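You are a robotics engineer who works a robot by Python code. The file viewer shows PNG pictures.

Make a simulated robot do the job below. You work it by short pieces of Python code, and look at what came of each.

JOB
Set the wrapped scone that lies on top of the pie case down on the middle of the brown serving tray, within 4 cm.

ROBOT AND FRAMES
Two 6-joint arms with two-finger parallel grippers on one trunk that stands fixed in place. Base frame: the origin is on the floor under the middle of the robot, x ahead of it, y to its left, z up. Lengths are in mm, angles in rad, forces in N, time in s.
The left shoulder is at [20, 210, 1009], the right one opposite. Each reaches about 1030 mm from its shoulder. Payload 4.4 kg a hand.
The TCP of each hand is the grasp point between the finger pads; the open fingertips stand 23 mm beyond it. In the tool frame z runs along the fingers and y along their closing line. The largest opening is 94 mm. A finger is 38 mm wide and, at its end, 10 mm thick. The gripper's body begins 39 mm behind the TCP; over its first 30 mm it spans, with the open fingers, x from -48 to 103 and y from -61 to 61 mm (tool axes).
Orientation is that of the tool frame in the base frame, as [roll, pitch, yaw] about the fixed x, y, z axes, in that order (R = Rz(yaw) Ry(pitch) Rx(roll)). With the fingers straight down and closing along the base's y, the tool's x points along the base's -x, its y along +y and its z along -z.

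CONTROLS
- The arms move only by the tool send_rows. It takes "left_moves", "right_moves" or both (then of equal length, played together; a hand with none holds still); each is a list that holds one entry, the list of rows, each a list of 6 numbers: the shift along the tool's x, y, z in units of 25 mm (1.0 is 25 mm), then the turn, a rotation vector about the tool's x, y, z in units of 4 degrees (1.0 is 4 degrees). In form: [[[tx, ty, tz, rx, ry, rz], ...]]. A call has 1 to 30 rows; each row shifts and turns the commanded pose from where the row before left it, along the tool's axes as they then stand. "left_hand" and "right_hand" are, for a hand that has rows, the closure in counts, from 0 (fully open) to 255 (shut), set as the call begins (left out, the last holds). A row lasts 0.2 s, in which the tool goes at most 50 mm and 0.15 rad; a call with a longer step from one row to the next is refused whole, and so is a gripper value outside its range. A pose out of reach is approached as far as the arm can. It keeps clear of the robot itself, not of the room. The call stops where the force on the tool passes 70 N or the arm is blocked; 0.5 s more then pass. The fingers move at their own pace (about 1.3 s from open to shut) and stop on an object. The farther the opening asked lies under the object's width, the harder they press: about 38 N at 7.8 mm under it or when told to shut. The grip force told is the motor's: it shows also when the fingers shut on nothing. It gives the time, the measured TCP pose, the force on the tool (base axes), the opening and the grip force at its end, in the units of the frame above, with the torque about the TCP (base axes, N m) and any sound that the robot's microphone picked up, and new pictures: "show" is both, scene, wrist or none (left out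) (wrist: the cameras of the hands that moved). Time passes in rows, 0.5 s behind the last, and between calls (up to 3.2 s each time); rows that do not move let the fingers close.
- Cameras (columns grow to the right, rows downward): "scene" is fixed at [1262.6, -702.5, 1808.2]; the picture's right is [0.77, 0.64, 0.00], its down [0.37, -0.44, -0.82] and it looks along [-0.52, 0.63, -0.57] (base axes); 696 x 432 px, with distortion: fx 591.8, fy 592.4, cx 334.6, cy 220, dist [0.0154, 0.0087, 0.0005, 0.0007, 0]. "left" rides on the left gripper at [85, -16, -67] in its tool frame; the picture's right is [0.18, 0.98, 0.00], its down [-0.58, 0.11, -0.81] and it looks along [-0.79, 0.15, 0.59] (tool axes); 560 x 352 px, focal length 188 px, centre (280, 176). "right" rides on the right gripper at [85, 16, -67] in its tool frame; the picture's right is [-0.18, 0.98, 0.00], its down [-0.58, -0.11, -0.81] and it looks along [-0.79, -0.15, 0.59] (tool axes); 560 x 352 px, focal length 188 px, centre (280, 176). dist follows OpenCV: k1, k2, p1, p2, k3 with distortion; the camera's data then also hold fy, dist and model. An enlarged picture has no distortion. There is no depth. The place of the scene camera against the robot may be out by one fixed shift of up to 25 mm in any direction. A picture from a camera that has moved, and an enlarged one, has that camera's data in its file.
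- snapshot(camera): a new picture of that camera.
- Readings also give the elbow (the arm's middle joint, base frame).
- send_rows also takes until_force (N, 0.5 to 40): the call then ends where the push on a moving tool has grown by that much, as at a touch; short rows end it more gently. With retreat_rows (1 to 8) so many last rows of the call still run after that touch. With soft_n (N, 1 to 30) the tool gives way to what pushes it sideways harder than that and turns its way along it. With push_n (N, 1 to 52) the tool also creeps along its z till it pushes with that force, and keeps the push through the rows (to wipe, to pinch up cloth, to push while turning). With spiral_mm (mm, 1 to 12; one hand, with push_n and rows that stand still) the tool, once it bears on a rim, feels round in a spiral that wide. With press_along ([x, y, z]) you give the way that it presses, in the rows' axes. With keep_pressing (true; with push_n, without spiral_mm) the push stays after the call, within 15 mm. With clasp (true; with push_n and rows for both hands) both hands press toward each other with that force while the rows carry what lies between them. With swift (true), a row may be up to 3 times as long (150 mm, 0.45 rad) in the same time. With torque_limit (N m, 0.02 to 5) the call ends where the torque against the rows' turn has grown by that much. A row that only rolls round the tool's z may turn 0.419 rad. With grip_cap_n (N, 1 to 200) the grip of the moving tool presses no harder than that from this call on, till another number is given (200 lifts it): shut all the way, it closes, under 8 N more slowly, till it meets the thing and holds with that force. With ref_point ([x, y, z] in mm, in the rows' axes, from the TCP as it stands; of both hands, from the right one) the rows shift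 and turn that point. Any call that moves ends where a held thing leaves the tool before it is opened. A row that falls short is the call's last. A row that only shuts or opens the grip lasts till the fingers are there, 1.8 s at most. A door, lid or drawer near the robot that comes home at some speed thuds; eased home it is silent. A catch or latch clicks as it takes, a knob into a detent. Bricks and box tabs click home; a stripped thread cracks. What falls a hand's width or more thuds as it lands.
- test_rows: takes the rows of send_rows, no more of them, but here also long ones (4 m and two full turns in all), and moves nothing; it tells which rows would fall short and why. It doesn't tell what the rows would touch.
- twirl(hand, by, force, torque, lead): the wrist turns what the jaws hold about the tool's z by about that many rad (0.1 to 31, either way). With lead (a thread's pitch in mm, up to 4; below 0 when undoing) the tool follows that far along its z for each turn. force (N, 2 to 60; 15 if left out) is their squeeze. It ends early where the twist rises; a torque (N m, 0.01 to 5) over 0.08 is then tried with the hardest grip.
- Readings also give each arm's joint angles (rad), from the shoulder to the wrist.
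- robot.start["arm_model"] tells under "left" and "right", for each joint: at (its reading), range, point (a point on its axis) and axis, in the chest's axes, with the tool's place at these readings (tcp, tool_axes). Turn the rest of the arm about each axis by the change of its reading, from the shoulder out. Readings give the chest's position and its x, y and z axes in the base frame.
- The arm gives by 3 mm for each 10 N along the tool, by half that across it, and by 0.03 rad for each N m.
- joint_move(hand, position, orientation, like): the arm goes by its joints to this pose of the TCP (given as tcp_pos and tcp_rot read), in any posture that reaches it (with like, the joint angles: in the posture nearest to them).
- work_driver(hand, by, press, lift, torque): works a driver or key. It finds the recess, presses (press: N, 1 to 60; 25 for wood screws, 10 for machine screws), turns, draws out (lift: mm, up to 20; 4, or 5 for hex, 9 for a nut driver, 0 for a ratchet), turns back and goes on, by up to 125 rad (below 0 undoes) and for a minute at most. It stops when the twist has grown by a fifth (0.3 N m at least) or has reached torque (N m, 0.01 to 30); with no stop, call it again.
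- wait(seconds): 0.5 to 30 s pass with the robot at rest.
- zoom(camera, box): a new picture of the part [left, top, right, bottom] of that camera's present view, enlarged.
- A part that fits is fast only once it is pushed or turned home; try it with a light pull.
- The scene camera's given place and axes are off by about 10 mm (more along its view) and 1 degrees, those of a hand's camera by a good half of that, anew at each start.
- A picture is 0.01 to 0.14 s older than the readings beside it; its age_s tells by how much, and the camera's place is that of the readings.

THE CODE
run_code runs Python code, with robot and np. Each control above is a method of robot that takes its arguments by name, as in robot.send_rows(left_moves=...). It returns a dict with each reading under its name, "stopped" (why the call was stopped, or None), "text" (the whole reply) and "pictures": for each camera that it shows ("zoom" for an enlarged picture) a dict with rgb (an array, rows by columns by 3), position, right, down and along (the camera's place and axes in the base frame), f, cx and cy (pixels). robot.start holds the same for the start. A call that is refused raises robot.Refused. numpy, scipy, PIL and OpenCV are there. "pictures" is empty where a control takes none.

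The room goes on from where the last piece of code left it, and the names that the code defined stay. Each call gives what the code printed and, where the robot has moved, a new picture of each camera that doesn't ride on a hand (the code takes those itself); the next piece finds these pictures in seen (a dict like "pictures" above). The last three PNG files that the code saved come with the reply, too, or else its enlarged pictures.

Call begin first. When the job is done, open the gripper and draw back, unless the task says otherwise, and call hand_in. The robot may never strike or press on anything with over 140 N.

Request:
begin()

```text
The code runs in /workdir/runs/start0.
t: 0.0
left_tcp_pos: [496.5, 183.4, 1279.2]
left_tcp_rot: [-3.141, 0.002, -3.141]
left_force: [0.1, -0.1, -0.5]
left_torque: [0.01, -0.02, 0.01]
left_width: 93.9
left_finger_force: 0.0
left_joint angles: [-0.489, 0.195, 0.0, 1.648, -0.307, 1.471, 0.545]
left_elbow: [133.8, 304.1, 1451.4]
right_tcp_pos: [615.3, -307.5, 1271.2]
right_tcp_rot: [-3.14, 0.001, 3.141]
right_force: [-0.3, -0.2, 0.1]
right_torque: [-0.02, -0.01, -0.01]
right_width: 94.0
right_finger_force: 0.1
right_joint angles: [-0.209, 0.4, 0.0, 1.26, -0.342, 1.559, 0.227]
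right_elbow: [235.4, -309.1, 1413.8]
chest position: [-1.2, 0.4, 1007.8]
chest axes: [[1.0, 0.0, 0.0], [0.0, 1.0, 0.0], [0.0, 0.0, 1.0]]
at 0 s; pictures: scene
```

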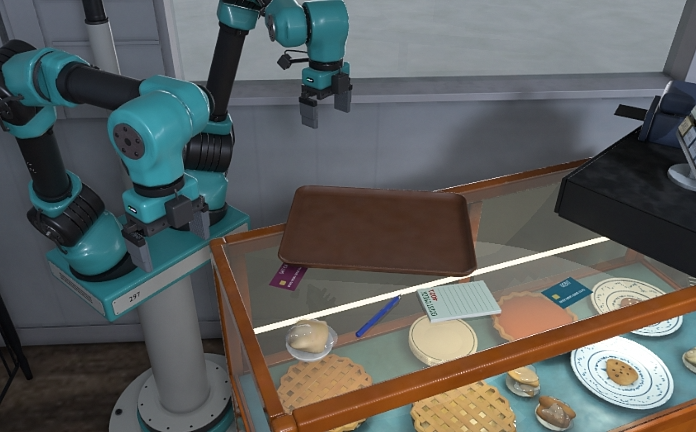

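```python
from PIL import Image
print(robot.start.keys())
print(robot.start['arm_model'])
def save(p,name):
    Image.fromarray(np.asarray(p['rgb']).astype('uint8')).save(name)
def info(p):
    print({k:(np.round(v,4).tolist() if isinstance(v,(list,np.ndarray)) else v) for k,v in p.items() if k!='rgb'})
z=robot.zoom(camera='scene',box=[240,160,520,400])
info(z['pictures']['zoom']); save(z['pictures']['zoom'],'z.png')
l=robot.snapshot(camera='left');r=robot.snapshot(camera='right')
L0=l['pictures']['left'];R0=r['pictures']['right']
info(L0);info(R0)
save(L0,'l.png');save(R0,'r.png')
S0=robot.start['pictures']['scene'];info(S0)
```

```text
dict_keys(['stopped', 'text', 't', 'left_tcp_pos', 'left_tcp_rot', 'left_force', 'left_torque', 'left_width', 'left_finger_force', 'left_joint angles', 'left_elbow', 'right_tcp_pos', 'right_tcp_rot', 'right_force', 'right_torque', 'right_width', 'right_finger_force', 'right_joint angles', 'right_elbow', 'chest position', 'chest axes', 'pictures', 'arm_model'])
{'left': {'at': [-0.48834, 0.19565, 0.0, 1.64689, -0.30735, 1.47131, 0.54489], 'range': [[-2.25147, 2.25147], [-1.46608, 2.05949], [0.0, 0.0], [0.03491, 2.56563], [-2.86234, 2.86234], [-2.00713, 2.00713], [-3.00197, 3.00197]], 'point': [[20.0, 148.4, -167.7], [20.0, 209.6, 0.0], [44.1, 244.8, 133.6], [135.8, 306.4, 444.5], [246.4, 253.8, 471.8], [497.3, 184.1, 447.2], [497.4, 183.9, 377.2]], 'axis': [[0.0, 0.3429, 0.9394], [0.4692, 0.8296, -0.3028], [0.0, 0.0, 0.0], [0.4692, 0.8296, -0.3028], [-0.8507, 0.5166, 0.0973], [0.5189, 0.8548, -0.0018], [-0.0008, 0.0026, 1.0]], 'slides': [False, False, False, False, False, False, False], 'tcp': [497.4, 183.6, 270.2], 'tool_axes': [[-1.0, 0.0007, -0.0008], [0.0007, 1.0, -0.0025], [0.0008, -0.0026, -1.0]]}, 'right': {'at': [-0.20944, 0.40038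, 0.0, 1.2596, -0.34208, 1.55806, 0.22707], 'range': [[-2.25147, 2.25147], [-1.46608, 2.05949], [0.0, 0.0], [0.03491, 2.56563], [-2.86234, 2.86234], [-2.00713, 2.00713], [-3.00197, 3.00197]], 'point': [[20.0, -148.4, -167.7], [20.0, -209.6, 0.0], [73.5, -243.2, 125.3], [235.2, -308.8, 405.2], [354.3, -295.5, 442.3], [615.6, -307.6, 439.1], [615.6, -307.6, 369.1]], 'axis': [[0.0, 0.3429, -0.9394], [-0.2079, 0.9189, 0.3354], [0.0, 0.0, 0.0], [-0.2079, 0.9189, 0.3354], [0.9743, 0.225, -0.0127], [-0.225, 0.9744, -0.0001], [0.0001, -0.0001, -1.0]], 'slides': [False, False, False, False, False, False, False], 'tcp': [615.6, -307.6, 262.1], 'tool_axes': [[-1.0, 0.0001, -0.0001], [0.0001, 1.0, -0.0001], [0.0001, -0.0001, -1.0]]}}
{'position': [1262.6, -702.5, 1808.2], 'right': [0.771, 0.6369, 0.0], 'down': [0.3662, -0.4433, -0.8182], 'along': [-0.5211, 0.6308, -0.575], 'f': 1073.3, 'cx': 266.0, 'cy': 108.6, 'age_s': 0.109}
{'position': [413.1, 168.7, 1346.2], 'right': [-0.1827, 0.9831, -0.0016], 'down': [0.5815, 0.1094, 0.8062], 'along': [0.7928, 0.1464, -0.5918], 'f': 187.9, 'cx': 280.0, 'cy': 176.0, 'age_s': 0.048}
{'position': [531.1, -291.5, 1338.7], 'right': [0.1842, 0.9829, 0.0009], 'down': [0.5806, -0.1096, 0.8068], 'along': [0.7931, -0.1481, -0.5909], 'f': 187.9, 'cx': 280.0, 'cy': 176.0, 'age_s': 0.033}
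{'position': [1262.6, -702.5, 1808.2], 'right': [0.771, 0.6369, 0.0], 'down': [0.3662, -0.4433, -0.8182], 'along': [-0.5211, 0.6308, -0.575], 'f': 591.8, 'cx': 334.6, 'cy': 220.0, 'fy': 592.4, 'dist': [0.0154, 0.0087, 0.0005, 0.0007, 0.0], 'model': 'radial', 'age_s': 0.109}
at 0 s; pictures: z.png, l.png, r.png
```

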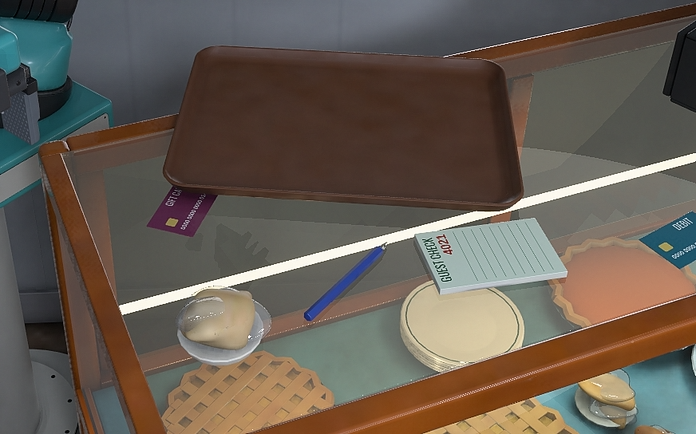

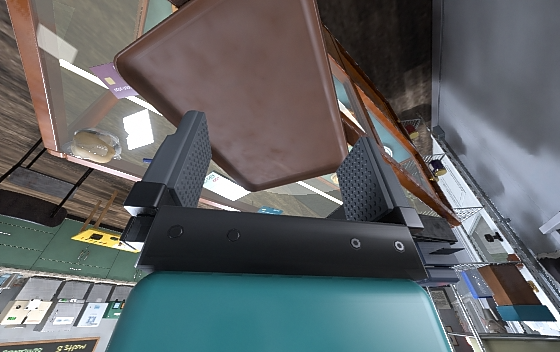

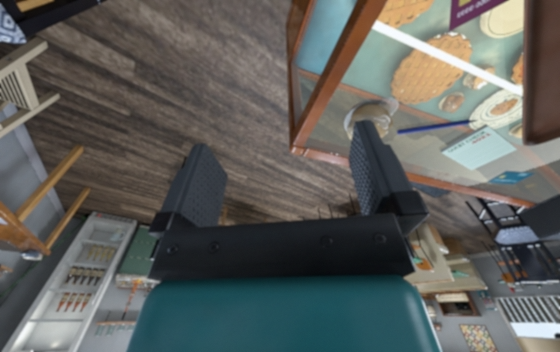

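```python
z=robot.zoom(camera='scene',box=[270,305,350,375]);ZS=z['pictures']['zoom'];info(ZS);save(ZS,'z1.png')
z=robot.zoom(camera='left',box=[50,100,150,190]);ZL=z['pictures']['zoom'];info(ZL);save(ZL,'z2.png')
z=robot.zoom(camera='right',box=[320,70,430,170]);ZR=z['pictures']['zoom'];info(ZR);save(ZR,'z3.png')
print(ZS['rgb'].shape,ZL['rgb'].shape,ZR['rgb'].shape)
```

```text
{'position': [1262.6, -702.5, 1808.2], 'right': [0.771, 0.6369, 0.0], 'down': [0.3662, -0.4433, -0.8182], 'along': [-0.5211, 0.6308, -0.575], 'f': 3683.6, 'cx': 500.9, 'cy': -528.1, 'age_s': 0.109}
{'position': [413.1, 168.7, 1346.2], 'right': [-0.1827, 0.9831, -0.0016], 'down': [0.5815, 0.1094, 0.8062], 'along': [0.7928, 0.1464, -0.5918], 'f': 734.8, 'cx': 984.0, 'cy': 297.2, 'age_s': 0.048}
{'position': [531.1, -291.5, 1338.7], 'right': [0.1842, 0.9829, 0.0009], 'down': [0.5806, -0.1096, 0.8068], 'along': [0.7931, -0.1481, -0.5909], 'f': 661.3, 'cx': -54.4, 'cy': 373.1, 'age_s': 0.033}
(434, 696, 3) (352, 560, 3) (352, 560, 3)
at 0 s; pictures: z1.png, z2.png, z3.png
```

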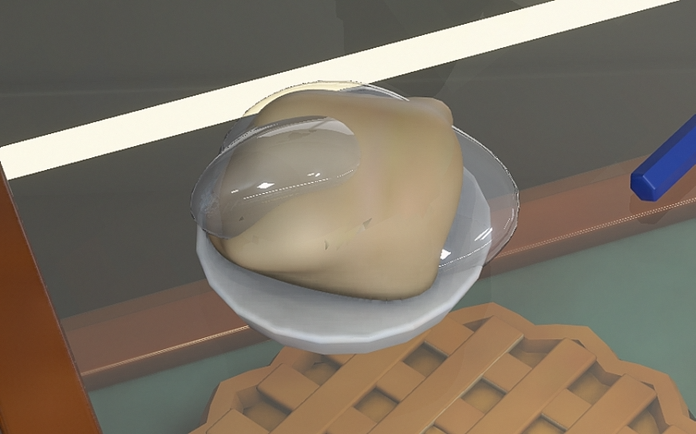

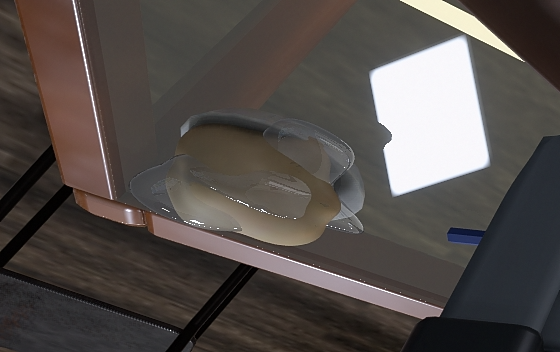

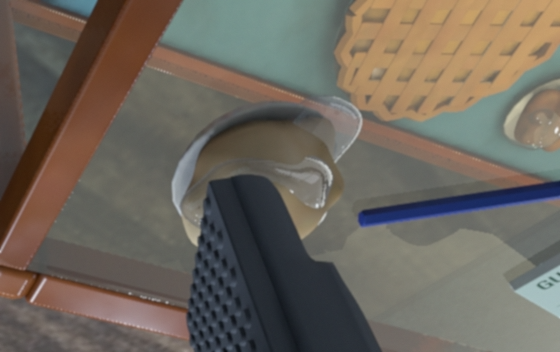

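```python
import cv2
from scipy.spatial.transform import Rotation as Rot
def ray(p,u,v):
    if 'dist' in p:
        K=np.array([[p['f'],0,p['cx']],[0,p.get('fy',p['f']),p['cy']],[0,0,1]])
        x,y=cv2.undistortPoints(np.array([[[u,v]]],float),K,np.array(p['dist']))[0,0]
    else:
        x=(u-p['cx'])/p['f'];y=(v-p['cy'])/p['f']
    d=np.array(p['right'])*x+np.array(p['down'])*y+np.array(p['along'])
    return np.array(p['position'],float),d/np.linalg.norm(d)
def tri(*obs):
    A=np.zeros((3,3));b=np.zeros(3);rs=[ray(*o) for o in obs]
    for o,d in rs:
        M=np.eye(3)-np.outer(d,d);A+=M;b+=M@o
    X=np.linalg.solve(A,b)
    return X.round(1),[round(float(np.linalg.norm(np.cross(X-o,d))),1) for o,d in rs]
def onz(p,u,v,z):
    o,d=ray(p,u,v);return (o+d*(z-o[2])/d[2]).round(1)
def proj(p,X):
    d=np.array(X,float)-np.array(p['position'])
    w=d@np.array(p['along'])
    return np.array([p['cx']+p['f']*(d@np.array(p['right']))/w,p['cy']+p['f']*(d@np.array(p['down']))/w])
print('pen',tri((ZS,645,187),(ZL,450,235),(ZR,362,218)))
print('pen',tri((ZL,450,235),(ZR,362,218)))
print('scone',tri((ZS,345,200),(ZL,255,180),(ZR,258,185)))
print('scone',tri((ZL,255,180),(ZR,258,185)))
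```

```text
pen (array([ 823.8, -103. , 1039.3]), [2.7, 2.1, 3.1])
pen (array([ 825.5, -101.8, 1038.7]), [2.1, 2.1])
scone (array([ 772.1, -174.5, 1056.9]), [1.5, 2.8, 3.8])
scone (array([ 772.4, -173.7, 1057.2]), [3.2, 3.2])
at 0 s; pictures: none, as the robot has not moved
```

```python
for uv in [(298,185),(467,194),(478,277),(276,264)]:
    print(onz(S0,*uv,1050))
state={'r':robot.start}
def upd(r):
    state['r']=r;return r
def pose(h='right'):
    r=state['r'];return np.array(r[h+'_tcp_pos'],float),Rot.from_euler('xyz',r[h+'_tcp_rot'])
def Rdown(yaw_deg=0,tilt=0):
    return Rot.from_euler('z',yaw_deg,degrees=True)*Rot.from_euler('y',tilt,degrees=True)*Rot.from_matrix(np.diag([-1.,1,-1]))
cmd={'right':pose('right'),'left':pose('left')}
def mkrows(p0,R0,p1,R1,step=25,astep=0.1,n=None):
    p1=np.array(p1,float)
    rv=(R0.inv()*R1).as_rotvec()
    if n is None:n=int(max(1,np.ceil(np.linalg.norm(p1-p0)/step),np.ceil(np.linalg.norm(rv)/astep)))
    rows=[];R=R0
    for i in range(n):
        d=R.inv().apply((p1-p0)/n)
        rows.append([*(d/25),*(np.degrees(rv/n)/4)])
        R=R*Rot.from_rotvec(rv/n)
    return [[float(x) for x in r] for r in rows]
def brief(r,h='right'):
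    print('t',r['t'],'stopped',r['stopped'],'pos',r[h+'_tcp_pos'],'rot',r[h+'_tcp_rot'],'F',r[h+'_force'],'T',r[h+'_torque'],'w',r[h+'_width'],'ff',r[h+'_finger_force'])
def go(p1,R1=None,h='right',step=25,astep=0.1,test=False,**kw):
    p0,R0=pose(h)
    if R1 is None:R1=R0
    rows=mkrows(p0,R0,p1,R1,step,astep)
    if test:
        r=robot.test_rows(**{h+'_moves':[rows]});print(r['text']);return r
    r=upd(robot.send_rows(**{h+'_moves':[rows]},**kw));brief(r,h);return r
go([760,-174,1190],Rdown(0),test=True)
r=go([760,-174,1190],Rdown(0),show='wrist')
R1=r['pictures']['right'];save(R1,'r.png');info(R1)
print(r['text'])
```

```text
[ 412.6  186.6 1050. ]
[ 749.4  412.2 1050. ]
[ 915.2  158.6 1050. ]
[ 582.5  -64.7 1050. ]
every row is in reach
t 2.2 stopped None pos [758.9, -174.3, 1192.6] rot [-3.14, 0.001, 3.141] F [-0.7, -0.5, 0.1] T [-0.01, -0.01, 0.02] w 94.0 ff 0.1
{'position': [675.0, -157.8, 1259.3], 'right': [0.1848, 0.9828, -0.0006], 'down': [0.5805, -0.1087, 0.8069], 'along': [0.793, -0.1494, -0.5906], 'f': 187.9, 'cx': 280.0, 'cy': 176.0, 'age_s': 0.048}
t: 2.2
left_tcp_pos: [496.4, 183.3, 1279.2]
left_tcp_rot: [-3.141, 0.003, -3.141]
left_force: [-0.8, -0.3, 1.0]
left_torque: [-0.01, 0.01, 0.01]
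left_width: 93.9
left_finger_force: 0.1
left_joint angles: [-0.489, 0.195, 0.0, 1.648, -0.307, 1.471, 0.545]
left_elbow: [133.8, 304.1, 1451.4]
right_tcp_pos: [758.9, -174.3, 1192.6]
right_tcp_rot: [-3.14, 0.001, 3.141]
right_force: [-0.7, -0.5, 0.1]
right_torque: [-0.01, -0.01, 0.02]
right_width: 94.0
right_finger_force: 0.1
right_joint angles: [-0.298, 0.857, 0.0, 0.75, -0.335, 1.639, 0.293]
right_elbow: [380.9, -200.5, 1304.0]
right joints allow a turn about the tool's z of: [2.618, -3.142]
chest position: [-1.3, 0.4, 1007.8]
chest axes: [[1.0, -0.0002, 0.0], [0.0002, 1.0, 0.0], [0.0, 0.0, 1.0]]
at 2 s; pictures: scene, r.png
```

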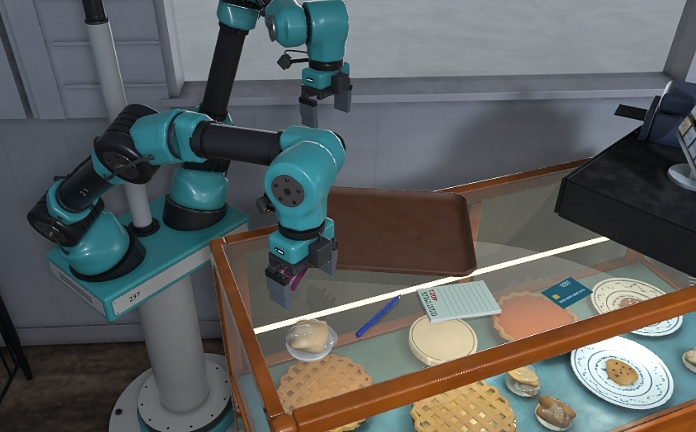

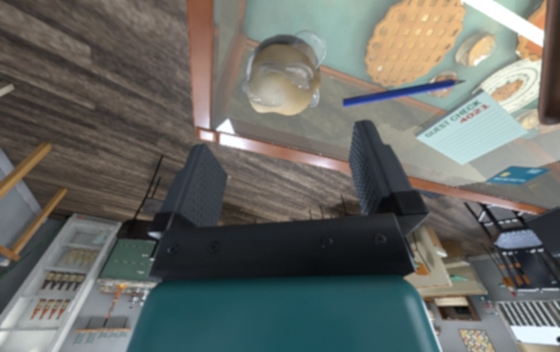

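```python
z=robot.zoom(camera='right',box=[225,20,345,125]);ZR1=z['pictures']['zoom'];info(ZR1);save(ZR1,'z1.png')
def ortho(p,cx,cy,z,half=80,s=4,name=None):
    n=int(2*half*s)
    ii,jj=np.meshgrid(np.arange(n),np.arange(n),indexing='ij')
    X=np.stack([cx+half-ii/s,cy+half-jj/s,np.full(ii.shape,float(z))],-1)-np.array(p['position'])
    w=X@np.array(p['along'])
    u=p['cx']+p['f']*(X@np.array(p['right']))/w;v=p['cy']+p['f']*(X@np.array(p['down']))/w
    im=cv2.remap(np.ascontiguousarray(p['rgb']).astype('uint8'),u.astype('float32'),v.astype('float32'),cv2.INTER_CUBIC)
    g=20 if half<=120 else 50
    for x in range(int(np.ceil((cx-half)/g)*g),int(cx+half),g):
        i=int((cx+half-x)*s);cv2.line(im,(0,i),(12,i),(0,255,0),1);cv2.putText(im,str(x),(14,i+4),0,0.4,(0,255,0),1)
        for y in range(int(np.ceil((cy-half)/g)*g),int(cy+half),g):
            j=int((cy+half-y)*s);cv2.circle(im,(j,i),1,(0,255,0),-1)
    for y in range(int(np.ceil((cy-half)/g)*g),int(cy+half),g):
        j=int((cy+half-y)*s);cv2.putText(im,str(y),(j-15,12),0,0.4,(0,255,0),1)
    if name:Image.fromarray(im).save(name)
    return im
ortho(ZR1,772,-174,1057,name='o1.png');ortho(ZS,772,-174,1057,name='o2.png');
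```

```text
{'position': [675.0, -157.8, 1259.3], 'right': [0.1848, 0.9828, -0.0006], 'down': [0.5805, -0.1087, 0.8069], 'along': [0.793, -0.1494, -0.5906], 'f': 629.8, 'cx': 263.2, 'cy': 523.0, 'age_s': 0.048}
at 2 s; pictures: z1.png, o1.png, o2.png
```

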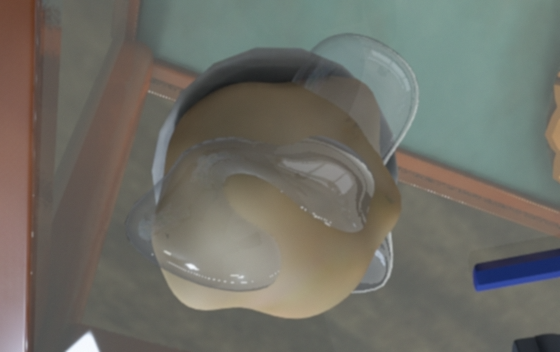

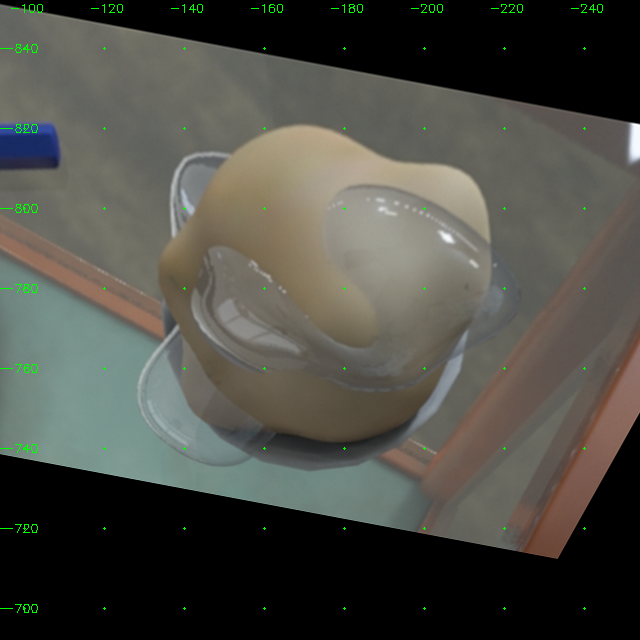

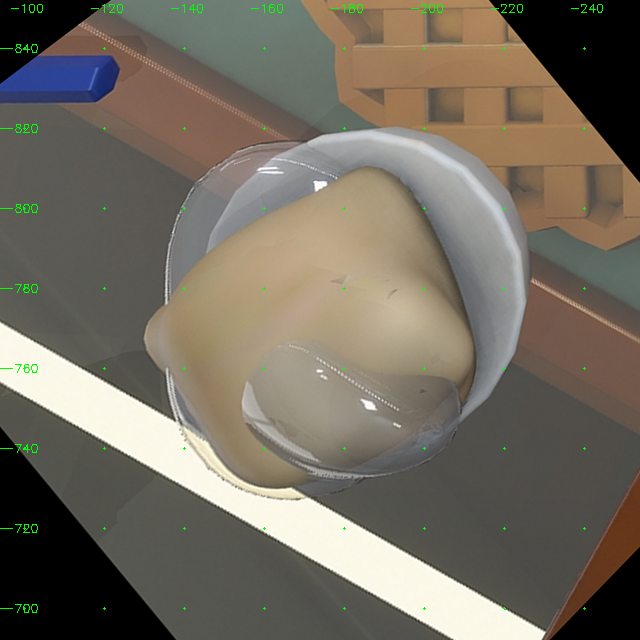

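```python
def zoomat(cam,X,half_mm=75):
    p=robot.snapshot(camera=cam)['pictures'][cam]
    u,v=proj(p,X);d=np.linalg.norm(np.array(X)-p['position'])
    w=(np.array(X)-p['position'])@np.array(p['along'])
    h=half_mm*p['f']/w*(d/w)**0.5
    H,W=p['rgb'].shape[:2]
    box=[max(0,u-h),max(0,v-h),min(W,u+h),min(H,v+h)]
    return robot.zoom(camera=cam,box=[float(round(b)) for b in box])['pictures']['zoom']
C=np.array([775,-176,1057.])
views={}
go([775,-176,1170],Rdown(70),test=True)
go([775,-176,1170],Rdown(70))
views['y70']=zoomat('right',C,65);save(views['y70'],'z1.png');ortho(views['y70'],772,-174,1057,name='o1.png')
go([775,-176,1170],Rdown(-70),test=True)
```

```text
every row is in reach
t 5.3 stopped None pos [776.0, -175.8, 1168.0] rot [3.138, 0.0, -1.922] F [-0.2, -0.2, -0.1] T [-0.01, 0.0, -0.03] w 94.0 ff 0.1
every row is in reach
at 5 s; pictures: scene, z1.png, o1.png
```

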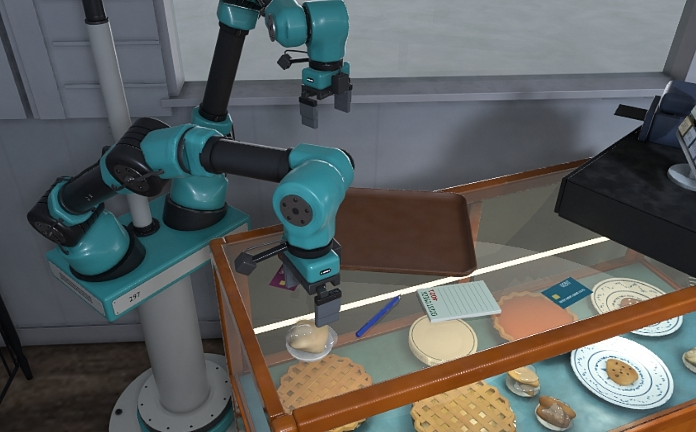

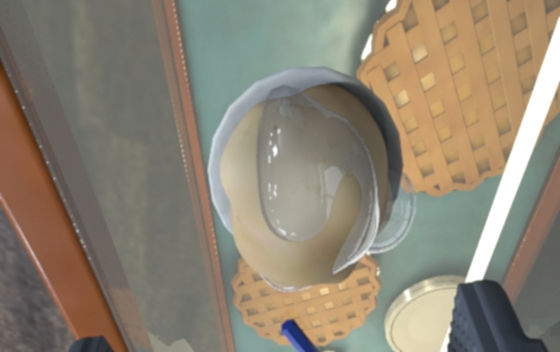

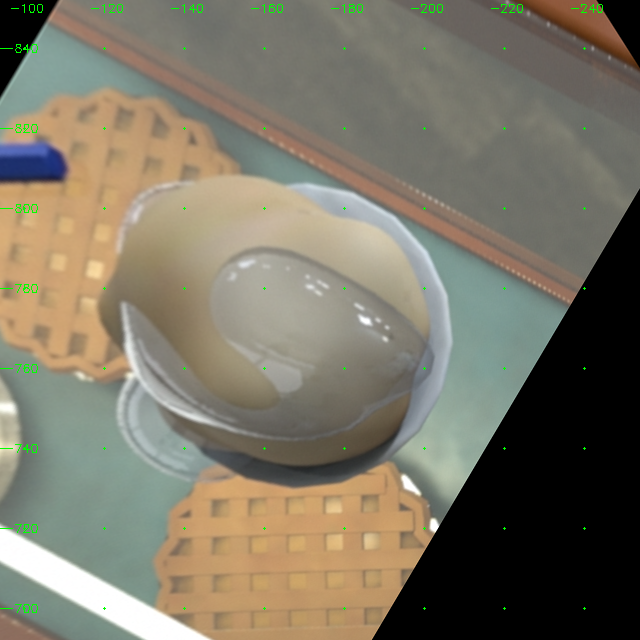

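```python
go([775,-176,1170],Rdown(-70))
views['y-70']=zoomat('right',C,65);save(views['y-70'],'z1.png');ortho(views['y-70'],772,-174,1057,name='o1.png')
info(views['y-70'])
```

```text
t 10.7 stopped None pos [777.3, -176.6, 1169.3] rot [-3.139, -0.003, 1.921] F [0.5, 0.3, 0.1] T [-0.01, 0.0, 0.02] w 94.0 ff 0.1
{'position': [763.0, -91.6, 1236.8], 'right': [0.9862, 0.1653, -0.0027], 'down': [0.1, -0.5833, 0.806], 'along': [0.1317, -0.7952, -0.5919], 'f': 443.8, 'cx': 283.5, 'cy': 415.8, 'age_s': 0.052}
at 11 s; pictures: scene, z1.png, o1.png
```

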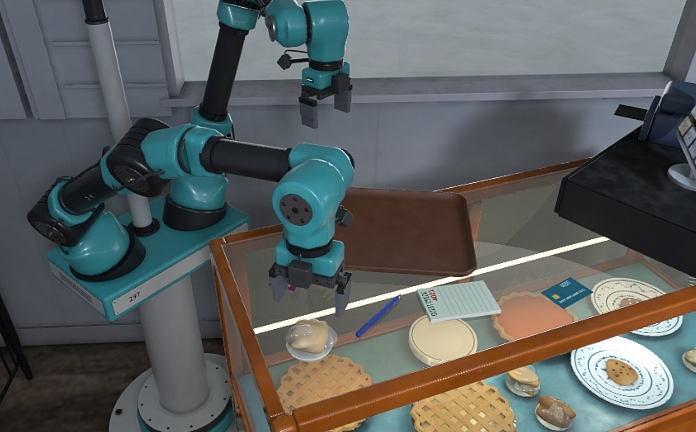

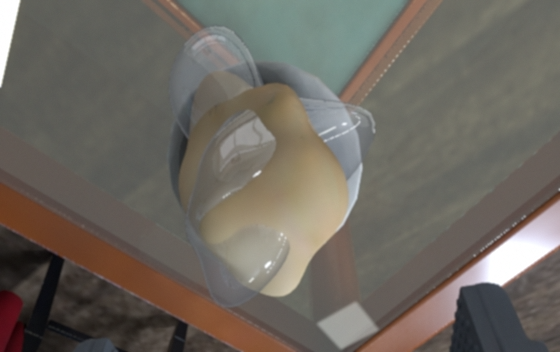

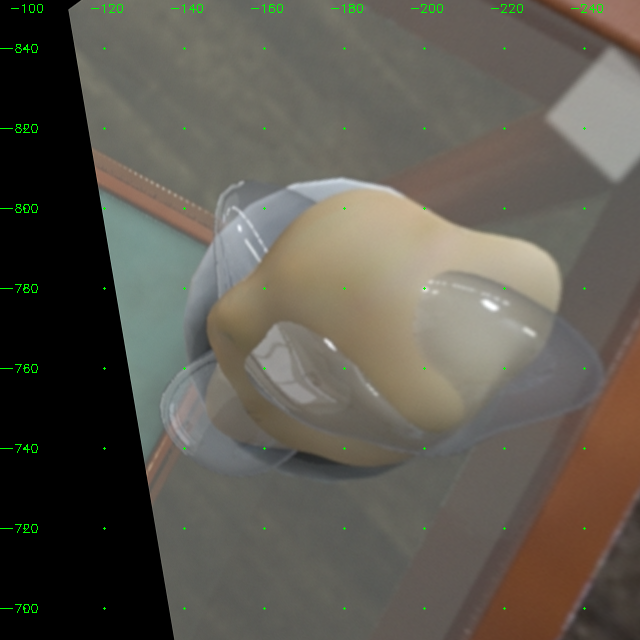

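```python
from scipy.optimize import least_squares
obs=[(views['y70'],[(210,180),(215,140),(245,92),(290,70),(330,70),(370,90),(398,135),(402,170),(225,225)]),
(views['y-70'],[(170,170),(175,130),(262,63),(295,66),(330,90),(360,165),(355,205)]),
(ZR1,[(152,170),(165,120),(190,80),(225,55),(265,47),(300,50),(395,160)])]
def res(q):
    out=[]
    for p,pts in obs:
        for u,v in pts:
            o,d=ray(p,u,v);X=o+d*(q[2]-o[2])/d[2]
            out.append(np.hypot(X[0]-q[0],X[1]-q[1])-q[3])
    return out
s=least_squares(res,[770,-175,1050,38]);print(s.x,np.round(s.fun,1))
print('pen end',tri((ZR1,477,277),(views['y70'],289,328),(ZR,362,218)))
print('bump',tri((ZR1,190,295),(views['y70'],240,140),(views['y-70'],280,280)))
print('bump2',tri((ZR1,395,208),(views['y70'],345,275),(views['y-70'],275,92)))
print('wall',onz(S0,100,345,0),onz(S0,200,338,0),onz(S0,20,345,0))
for p in [[400,380,1300],[350,330,1300]]:
    go(p,Rdown(0),h='left',test=True)
l=robot.snapshot(camera='left')['pictures']['left'];save(l,'l.png')
print(onz(ZS,340,341,1050))
```

```text
[ 767.68271872 -172.75956927 1065.81886597   35.76012001] [-1.4 -1.2 -0.   0.4  0.9  1.3  1.3  1.5 -1.3 -1.9 -2.7 -1.5 -0.2  0.1
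  0.9  2.5 -0.  -0.5  0.2  0.4  0.   0.   1. ]
pen end (array([ 811.5, -109. , 1058.9]), [2.5, 2.2, 3.6])
bump (array([ 778.4, -202. , 1088. ]), [4.8, 5.9, 1.3])
bump2 (array([ 767.8, -139.4, 1084.9]), [2.1, 2.3, 0.3])
wall [-550.1  -10.7    0. ] [-265.5  272.9    0. ] [-801.3 -215.9    0. ]
every row is in reach
every row is in reach
[ 800.2 -210.5 1050. ]
at 11 s; pictures: scene, l.png
```

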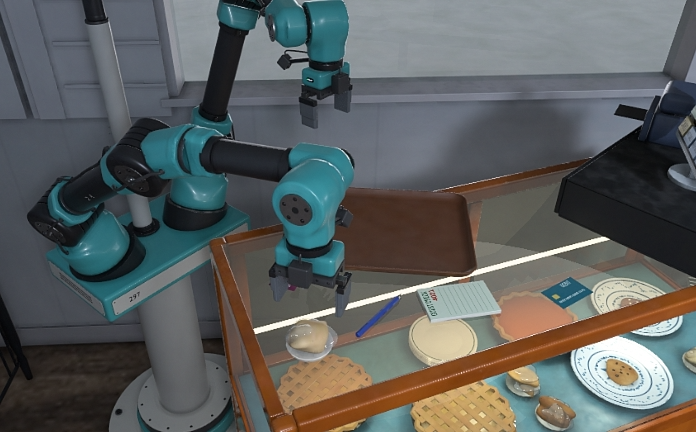

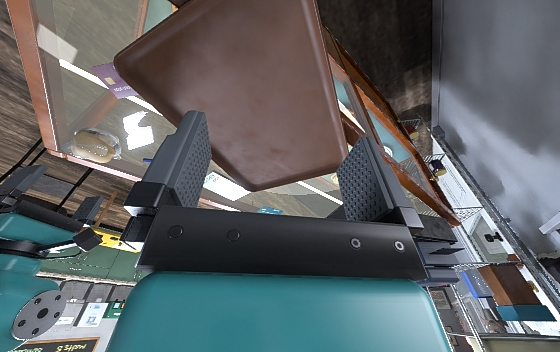

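```python
print(onz(S0,458,301,1045))
cal=[]
NP=onz(S0,458,301,1045)
def grab():
    p,R=pose('right')
    f=robot.snapshot(camera='right')['pictures']['right']
    return dict(p=p,R=R,full=f)
go([800,-20,1180],Rdown(0))
g=grab();g['z']=zoomat('right',NP+[-20,-50,0],140);cal.append(g)
go([800,-60,1180],Rdown(70))
g=grab();g['z']=zoomat('right',NP+[-20,-50,0],140);cal.append(g)
save(cal[0]['z'],'z1.png');save(cal[1]['z'],'z2.png');save(cal[1]['full'],'z3.png')
```

```text
[ 917.4   78.7 1045. ]
t 12.5 stopped None pos [787.5, -93.1, 1174.1] rot [3.138, -0.001, 2.577] F [0.9, -0.7, -0.8] T [0.0, -0.02, 0.0] w 94.0 ff 0.0
t 13.5 stopped None pos [785.9, -88.8, 1175.2] rot [3.138, 0.0, 2.775] F [0.6, -0.1, -0.2] T [-0.02, 0.03, 0.01] w 94.0 ff 0.1
at 14 s; pictures: scene, z1.png, z2.png, z3.png
```

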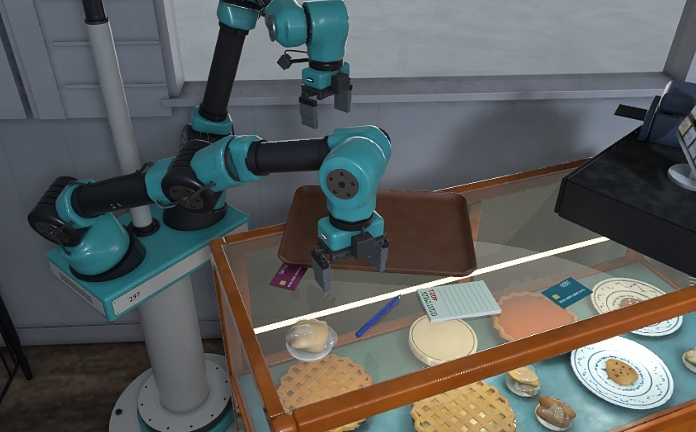

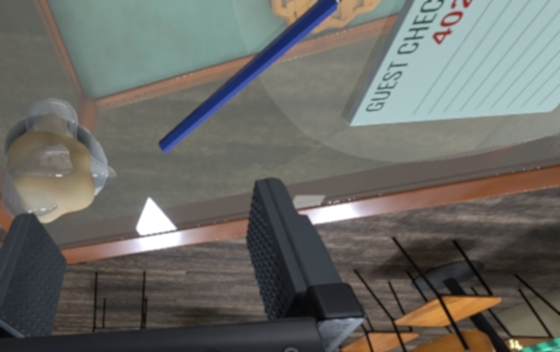

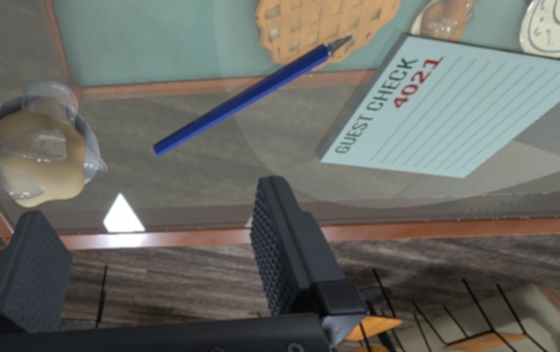

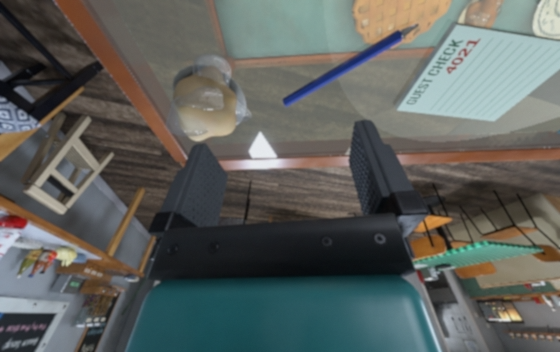

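```python
print(state['r']['text'])
go([800,-60,1180],Rdown(70),test=True)
for p in [[665,173,1150],[665,173,1090],[640,150,1150]]:
    for y in [70,0]:
        print(p,y);go(p,Rdown(y),test=True)
```

```text
t: 13.5
left_tcp_pos: [496.5, 183.4, 1279.2]
left_tcp_rot: [-3.141, 0.002, -3.141]
left_force: [-0.4, 0.4, 0.1]
left_torque: [0.03, 0.06, -0.01]
left_width: 93.9
left_finger_force: 0.0
left_joint angles: [-0.489, 0.195, 0.0, 1.648, -0.307, 1.471, 0.545]
left_elbow: [133.8, 304.1, 1451.4]
right_tcp_pos: [785.9, -88.8, 1175.2]
right_tcp_rot: [3.138, 0.0, 2.775]
right_force: [0.6, -0.1, -0.2]
right_torque: [-0.02, 0.03, 0.01]
right_width: 94.0
right_finger_force: 0.1
right_joint angles: [-0.375, 1.129, 0.0, 0.293, -0.335, 1.834, 0.672]
right_elbow: [432.2, -114.9, 1215.3]
right hand out of reach, approached as far as the arm can: row 3 (row 3: the arm is stretched; short by 4.0 mm and 0.105 rad)
right joints allow a turn about the tool's z of: [2.269, -3.665]
chest position: [-1.2, 0.4, 1007.8]
chest axes: [[1.0, 0.0, 0.0], [0.0, 1.0, 0.0], [0.0, 0.0, 1.0]]
right hand would fall short: row 2, 6, 9, 11, 13, 15 (row 2: the arm is stretched; short by 3.0 mm and 0.052 rad; no clear posture reaches the last pose from here; it does with the tool turned by [-0.175, -0.489, 0.0] rad about the base axes)
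[665, 173, 1150] 70
right hand would fall short: row 13, 14, 15, 16 (row 13: the arm would meet the other arm; short by 9.0 mm and 0.052 rad; another posture of the arm reaches the last pose)
[665, 173, 1150] 0
right hand would fall short: row 10, 11, 12 (row 10: the arm would meet the other arm; short by 16.0 mm and 0.017 rad; another posture of the arm reaches the last pose)
[665, 173, 1090] 70
right hand would fall short: row 13, 14, 15, 16 (row 13: the arm would meet the other arm; short by 7.0 mm and 0.035 rad; another posture of the arm reaches the last pose)
[665, 173, 1090] 0
right hand would fall short: row 11, 12, 13 (row 11: the arm would meet the other arm; short by 17.0 mm and 0.017 rad; another posture of the arm reaches the last pose)
[640, 150, 1150] 70
right hand would fall short: row 14, 15, 16 (row 14: the arm would meet the other arm; short by 19.0 mm and 0.105 rad; another posture of the arm reaches the last pose)
[640, 150, 1150] 0
right hand would fall short: row 10, 11, 12 (row 10: the arm would meet the other arm; short by 10.0 mm and 0.017 rad; another posture of the arm reaches the last pose)
at 14 s; pictures: scene
```

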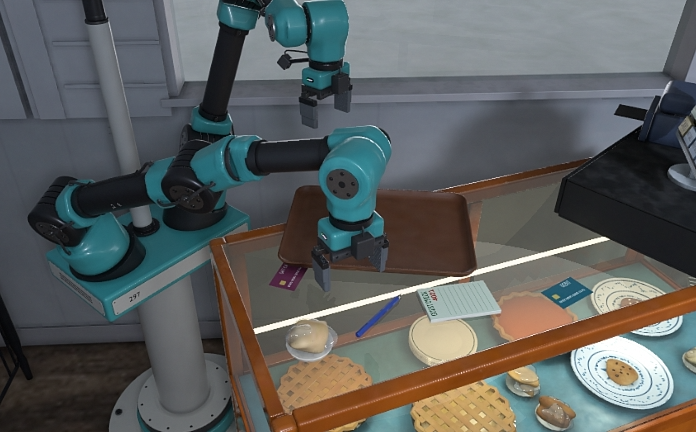

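```python
print('wall L',onz(L0,441,10,0),onz(L0,437,110,0))
print('till',onz(S0,555,211,1045),onz(S0,696,268,1045),onz(S0,563,178,1110))
print('case',onz(S0,213,242,1045),onz(S0,590,160,1045),onz(S0,275,425,1045))
M=robot.start['arm_model']
def fk(h,q):
    m=M[h];pts=np.array(m['point']+[m['tcp']],float);ax=np.array(m['axis'],float);R=Rot.from_matrix(np.array(m['tool_axes']).T)
    for i in range(7):
        if np.linalg.norm(ax[i])<.5:continue
        r=Rot.from_rotvec(ax[i]/np.linalg.norm(ax[i])*(q[i]-m['at'][i]))
        pts[i+1:]=r.apply(pts[i+1:]-pts[i])+pts[i];ax[i+1:]=r.apply(ax[i+1:]);R=r*R
    return pts+np.array([-1.2,0.4,1007.8]),R
def ik(h,p,R,q0=None):
    if q0 is None:q0=state['r'][h+'_joint angles']
    def f(q):
        pts,RR=fk(h,q);return np.r_[pts[-1]-p,300*(RR.inv()*R).as_rotvec(),q[2]]
    s=least_squares(f,q0);return s.x,np.abs(s.fun).max()
for h,p,y in [('left',[560,450,1320],0),('left',[520,430,1330],0),('right',[769,-173,1065],70),('right',[665,173,1070],70),('right',[665,173,1150],70)]:
    q,e=ik(h,np.array(p),Rdown(y),M[h]['at']);print(h,p,q.round(2),round(e,1));print(fk(h,q)[0][[1,3,4,5]].round())
```

```text
wall L [ 539.5 1088.7    0. ] [1082.7 1596.5    0. ]
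till [ 936.4  483.3 1045. ] [1233.1  466.2 1045. ] [ 924.5  522.4 1110. ]
case [ 423.1  -92.9 1045. ] [ 911.2  769.  1045. ] [ 842.3 -334.2 1045. ]
left [560, 450, 1320] [-0.02  0.31 -0.    1.15 -0.35  1.69 -0.03] 0.0
[[  19.  210. 1008.]
 [ 199.  356. 1416.]
 [ 312.  373. 1468.]
 [ 560.  450. 1497.]]
left [520, 430, 1330] [-0.06  0.2  -0.    1.29 -0.35  1.67  0.03] 0.0
[[  19.  210. 1008.]
 [ 153.  357. 1433.]
 [ 267.  367. 1483.]
 [ 520.  430. 1507.]]
right [769, -173, 1065] [-0.24  0.87  0.    1.03 -0.35  1.33 -0.88] 0.0
[[  19. -209. 1008.]
 [ 393. -216. 1292.]
 [ 515. -188. 1301.]
 [ 769. -173. 1242.]]
right [665, 173, 1070] [-0.69  1.03 -0.    1.01 -0.28  1.34 -0.44] 0.0
[[  19. -209. 1008.]
 [ 345.  -29. 1293.]
 [ 441.   50. 1305.]
 [ 665.  173. 1247.]]
right [665, 173, 1150] [-0.71  1.03  0.    0.8  -0.26  1.55 -0.47] 0.0
[[  19. -209. 1008.]
 [ 338.  -21. 1296.]
 [ 433.   53. 1333.]
 [ 665.  173. 1327.]]
at 14 s; pictures: none, as the robot has not moved
```

```python
go([550,460,1320],Rdown(0),h='left',test=True)
go([550,460,1320],Rdown(0),h='left')
L1=robot.snapshot(camera='left')['pictures']['left'];save(L1,'l.png')
go([700,-60,1200],Rdown(0),test=True)
go([700,-60,1200],Rdown(0))
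g=grab();g['z']=zoomat('right',NP+[-40,-80,0],170);cal.append(g);save(g['z'],'z1.png')
go([700,-60,1200],Rdown(70))
g=grab();g['z']=zoomat('right',NP+[-40,-80,0],170);cal.append(g);save(g['z'],'z2.png')
for p in [[665,173,1150],[665,173,1070]]:
    go(p,Rdown(70),test=True)
```

```text
every row is in reach
t 16.4 stopped None pos [549.8, 461.2, 1320.5] rot [-3.139, 0.002, -3.141] F [-1.2, -1.0, -0.1] T [0.0, 0.01, 0.01] w 93.9 ff 0.1
every row is in reach
t 17.9 stopped None pos [699.9, -60.0, 1199.2] rot [3.138, -0.001, -3.141] F [-0.4, 0.2, -0.3] T [0.03, 0.01, -0.02] w 94.0 ff 0.0
t 20.9 stopped None pos [700.8, -59.2, 1200.6] rot [3.141, -0.004, -1.92] F [-0.4, -0.3, 0.2] T [0.0, -0.01, -0.02] w 94.0 ff 0.1
every row is in reach
every row is in reach
at 21 s; pictures: scene, l.png, z1.png, z2.png
```

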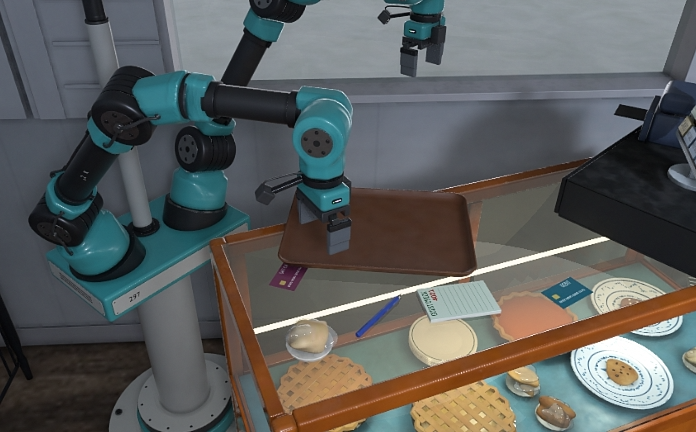

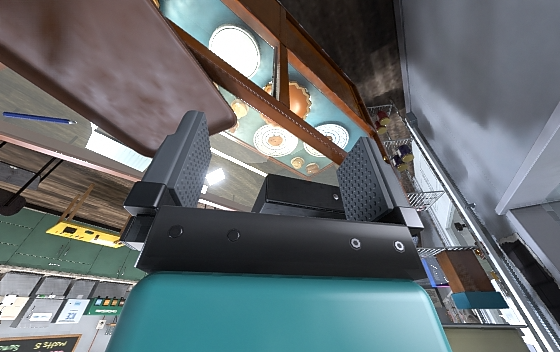

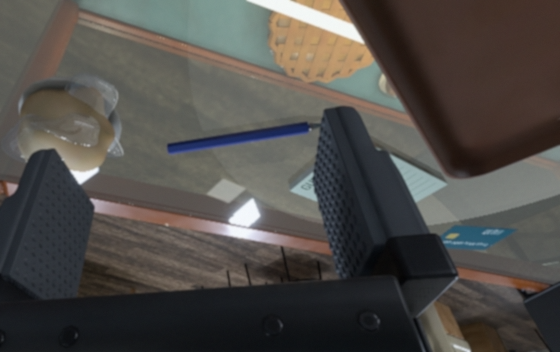

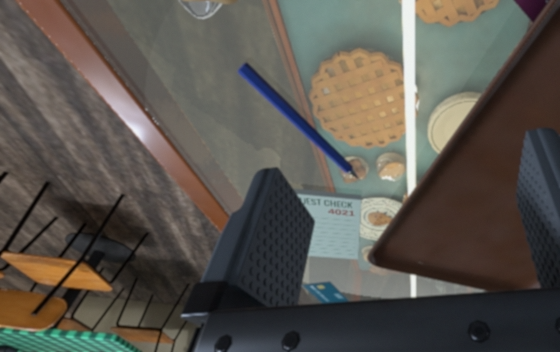

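```python
Zs=z0=None
OB={'blunt':[('r',ZR,362,218),('r',ZR1,477,277),('r',R1,345,102),('r',views['y70'],288,326),('r',cal[0]['z'],164,147),('r',cal[1]['z'],157,151),('r',cal[2]['z'],169,149),('r',cal[3]['z'],244,68),('s',ZS,644,187),('l',ZL,450,235),('l',L1,4,114)],
'blue':[('r',R1,454,83),('r',cal[0]['z'],335,3),('r',cal[1]['z'],327,53),('r',cal[2]['z'],307,127),('r',cal[3]['z'],349,167),('s',S0,396.5,298.5),('l',L1,69,121.5)],
'G':[('r',R1,417,137),('r',cal[0]['z'],350,125),('r',cal[1]['z'],321,161),('r',cal[2]['z'],290,190),('s',S0,431,322)],
'K':[('r',R1,481,88),('r',cal[1]['z'],408,36),('r',cal[3]['z'],360,198),('s',S0,417.5,290),('l',L1,94,128)],
'far':[('r',R1,461,164),('r',cal[1]['z'],464,178),('s',S0,501,311)]}
def corr(p,c):
    A=np.array([p['right'],p['down'],p['along']],float).T
    B=A@Rot.from_rotvec(c[3:]).as_matrix()
    q=dict(p);q['position']=np.array(p['position'])+A@c[:3];q['right'],q['down'],q['along']=B.T
    return q
names=list(OB)
def unpack(x):return {'r':x[:6],'l':x[6:12],'s':x[12:18]},x[18:].reshape(-1,3)
def res(x):
    cs,P=unpack(x);out=[]
    for n,X in zip(names,P):
        for c,p,u,v in OB[n]:
            q=corr(p,cs[c]);o,d=ray(q,u,v);e=np.cross(X-o,d)
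            sig=np.hypot(0.8,np.linalg.norm(X-o)*1.0/p['f'])
            out+=list(e/sig)
    out+=list(cs['r']/np.r_[[4]*3,[.008]*3])+list(cs['l']/np.r_[[4]*3,[.008]*3])+list(cs['s']/np.r_[[15]*3,[.015]*3])
    return np.array(out)
x0=np.r_[np.zeros(18),np.concatenate([tri(*[o[1:] for o in OB[n]])[0] for n in names])]
s=least_squares(res,x0,x_scale=np.r_[([1]*3+[.002]*3)*3,[1]*15]);CS,P=unpack(s.x)
print({k:v.round(3) for k,v in CS.items()});print(P.round(1));print(np.sqrt(np.mean(s.fun**2)),np.abs(s.fun).max())
print(np.sqrt(np.diag(np.linalg.inv(s.jac.T@s.jac))).round(3))
def res2(q):
    out=[]
    for p,pts in obs:
        for u,v in pts:
            o,d=ray(corr(p,CS['r']),u,v);X=o+d*(q[2]-o[2])/d[2]
            out.append(np.hypot(X[0]-q[0],X[1]-q[1])-q[3])
    return out
s2=least_squares(res2,[770,-175,1050,38]);print(s2.x,np.round(s2.fun,1))
cr=lambda p:corr(p,CS['r'])
print('bump',tri((cr(ZR1),190,295),(cr(views['y70']),240,140),(cr(views['y-70']),280,280)))
print('bump2',tri((cr(ZR1),395,208),(cr(views['y70']),345,275),(cr(views['y-70']),275,92),(corr(ZS,CS['s']),440,108)))
```

```text
{'r': array([-1.635e+00, -4.710e+00, -8.705e+00,  6.000e-03, -5.000e-03,
       -1.000e-03]), 'l': array([-2.234e+00, -1.680e+00, -1.760e-01,  3.000e-03, -3.000e-03,
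       -1.000e-03]), 's': array([ 1.584e+00, -3.875e+00,  9.495e+00, -1.000e-03, -5.000e-03,
       -4.000e-03])}
[[ 816.2 -102.8 1039.5]
 [ 814.1   20.  1038.3]
 [ 896.8    9.3 1039.2]
 [ 830.8   62.4 1037.2]
 [ 981.4  114.4 1039.9]]
0.46302999527554733 2.176244783899009
[1.3720e+00 2.8740e+00 2.2580e+00 5.0000e-03 4.0000e-03 4.0000e-03
 3.1880e+00 3.2640e+00 3.6130e+00 6.0000e-03 5.0000e-03 6.0000e-03
 1.0303e+01 1.0821e+01 1.0600e+01 1.0000e-02 1.0000e-02 1.0000e-02
 7.7600e-01 8.1900e-01 3.5960e+00 1.2840e+00 1.1990e+00 3.9130e+00
 1.9370e+00 1.2630e+00 4.0530e+00 1.5580e+00 1.7360e+00 4.0410e+00
 3.0060e+00 2.5630e+00 4.4850e+00]
[ 766.69210487 -173.9193924  1046.06352423   40.10701474] [ 0.2 -0.1  0.1 -0.3 -0.4 -0.4 -0.6 -0.3  0.6  0.5  0.2  0.3  1.   0.2
 -1.2 -0.3  0.6 -0.   0.5  0.5 -0.2 -0.5 -0.5]
bump (array([ 778.3, -206.6, 1070.4]), [5.2, 4.3, 1.9])
bump2 (array([ 767.4, -136.3, 1065.5]), [2.2, 0.6, 2.8, 1.3])
at 21 s; pictures: none, as the robot has not moved
```

```python
cs=lambda p:corr(p,CS['s']);cl=lambda p:corr(p,CS['l'])
a=ortho(cs(S0),665,173,1052,half=300,s=1.2,name='o1.png')
b=ortho(cl(L0),665,173,1052,half=300,s=1.2,name='o2.png')
ims=[ortho(cr(v),767,-174,1050,half=70,s=3) for v in (ZR1,views['y70'],views['y-70'])]
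Image.fromarray(np.hstack(ims)).save('o3.png')
```

```text
at 21 s; pictures: o1.png, o2.png, o3.png
```

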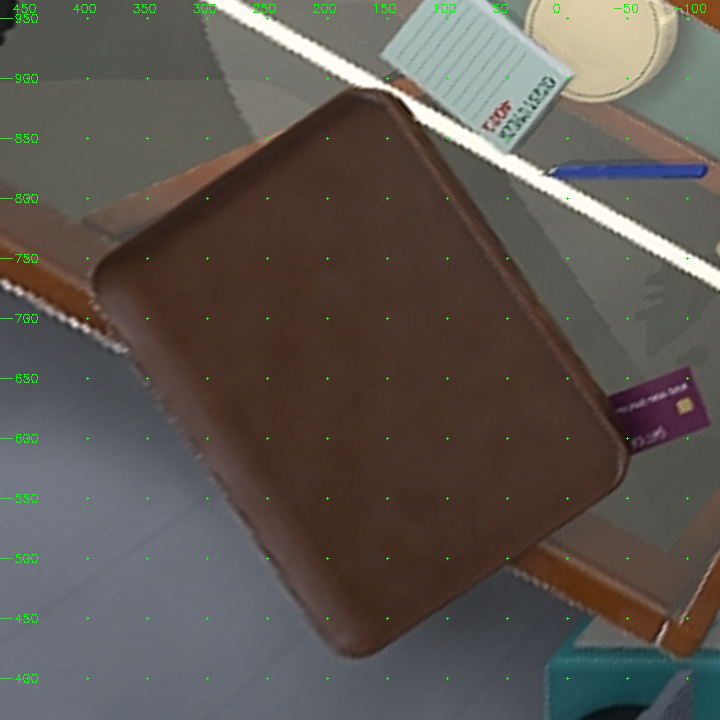

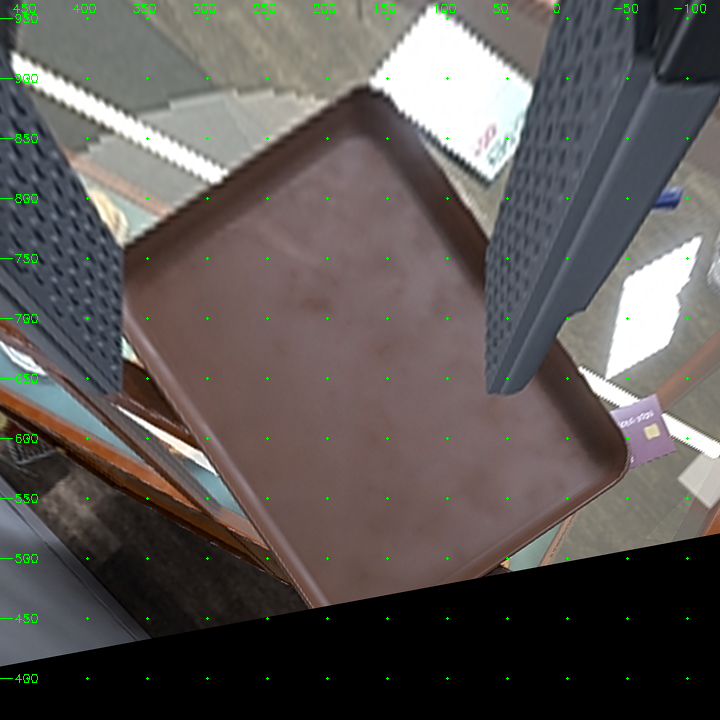

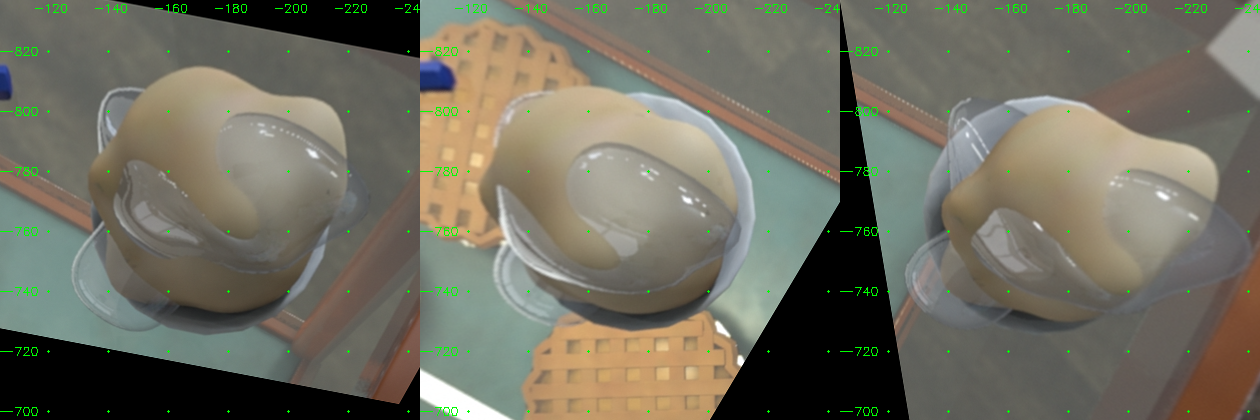

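```python
TC=np.array([654,172.]);SC=np.array([766.7,-174.])
def go(p1,R1=None,h='right',step=25,astep=0.1,test=False,**kw):
    p0,R0=pose(h)
    if R1 is None:R1=R0
    rows=mkrows(p0,R0,p1,R1,step,astep)
    if test:
        r=robot.test_rows(**{h+'_moves':[rows]});print(r['text']);return r
    r=upd(robot.send_rows(**{h+'_moves':[rows]},**kw));brief(r,h)
    for ln in r['text'].split('\n'):
        if ':' not in ln[:22] and not ln.startswith('right joints') and not ln.startswith('left joints') or 'sound' in ln:print('  >',ln)
    return r
go([*SC,1160],Rdown(70))
go([*SC,1112],Rdown(70),step=12)
p=robot.snapshot(camera='right')['pictures']['right']
z=robot.zoom(camera='right',box=[140,30,420,230])['pictures']['zoom']
def overlay(p,name,pts):
    im=np.ascontiguousarray(p['rgb']).astype('uint8').copy()
    for X,col in pts:
        u,v=proj(p,X);cv2.circle(im,(int(round(u)),int(round(v))),2,col,-1)
    Image.fromarray(im).save(name)
def marks(zt):
    p,R=pose();pts=[]
    for a in np.linspace(0,2*np.pi,24):pts.append(([SC[0]+40*np.cos(a),SC[1]+40*np.sin(a),1046],(0,255,0)))
    w=state['r']['right_width']/2
    for sy in (-1,1):
        for x in np.linspace(-19,19,5):
            X=p+R.apply([x,sy*w,23]);pts.append((X,(255,0,0)));pts.append(([X[0],X[1],zt],(255,255,0)))
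    return pts
overlay(cr(z),'z1.png',marks(1046))
zs=robot.zoom(camera='scene',box=[255,270,375,375])['pictures']['zoom'];overlay(cs(zs),'z2.png',marks(1046))
```

```text
t 22.6 stopped None pos [768.5, -176.3, 1160.6] rot [3.141, -0.004, -1.922] F [0.5, 0.2, -0.2] T [-0.01, 0.0, 0.03] w 94.0 ff 0.0
t 24.1 stopped None pos [766.6, -172.9, 1112.5] rot [-3.137, 0.004, -1.921] F [0.9, 0.2, -0.7] T [0.02, 0.0, -0.03] w 94.0 ff 0.1
at 24 s; pictures: scene, z1.png, z2.png
```

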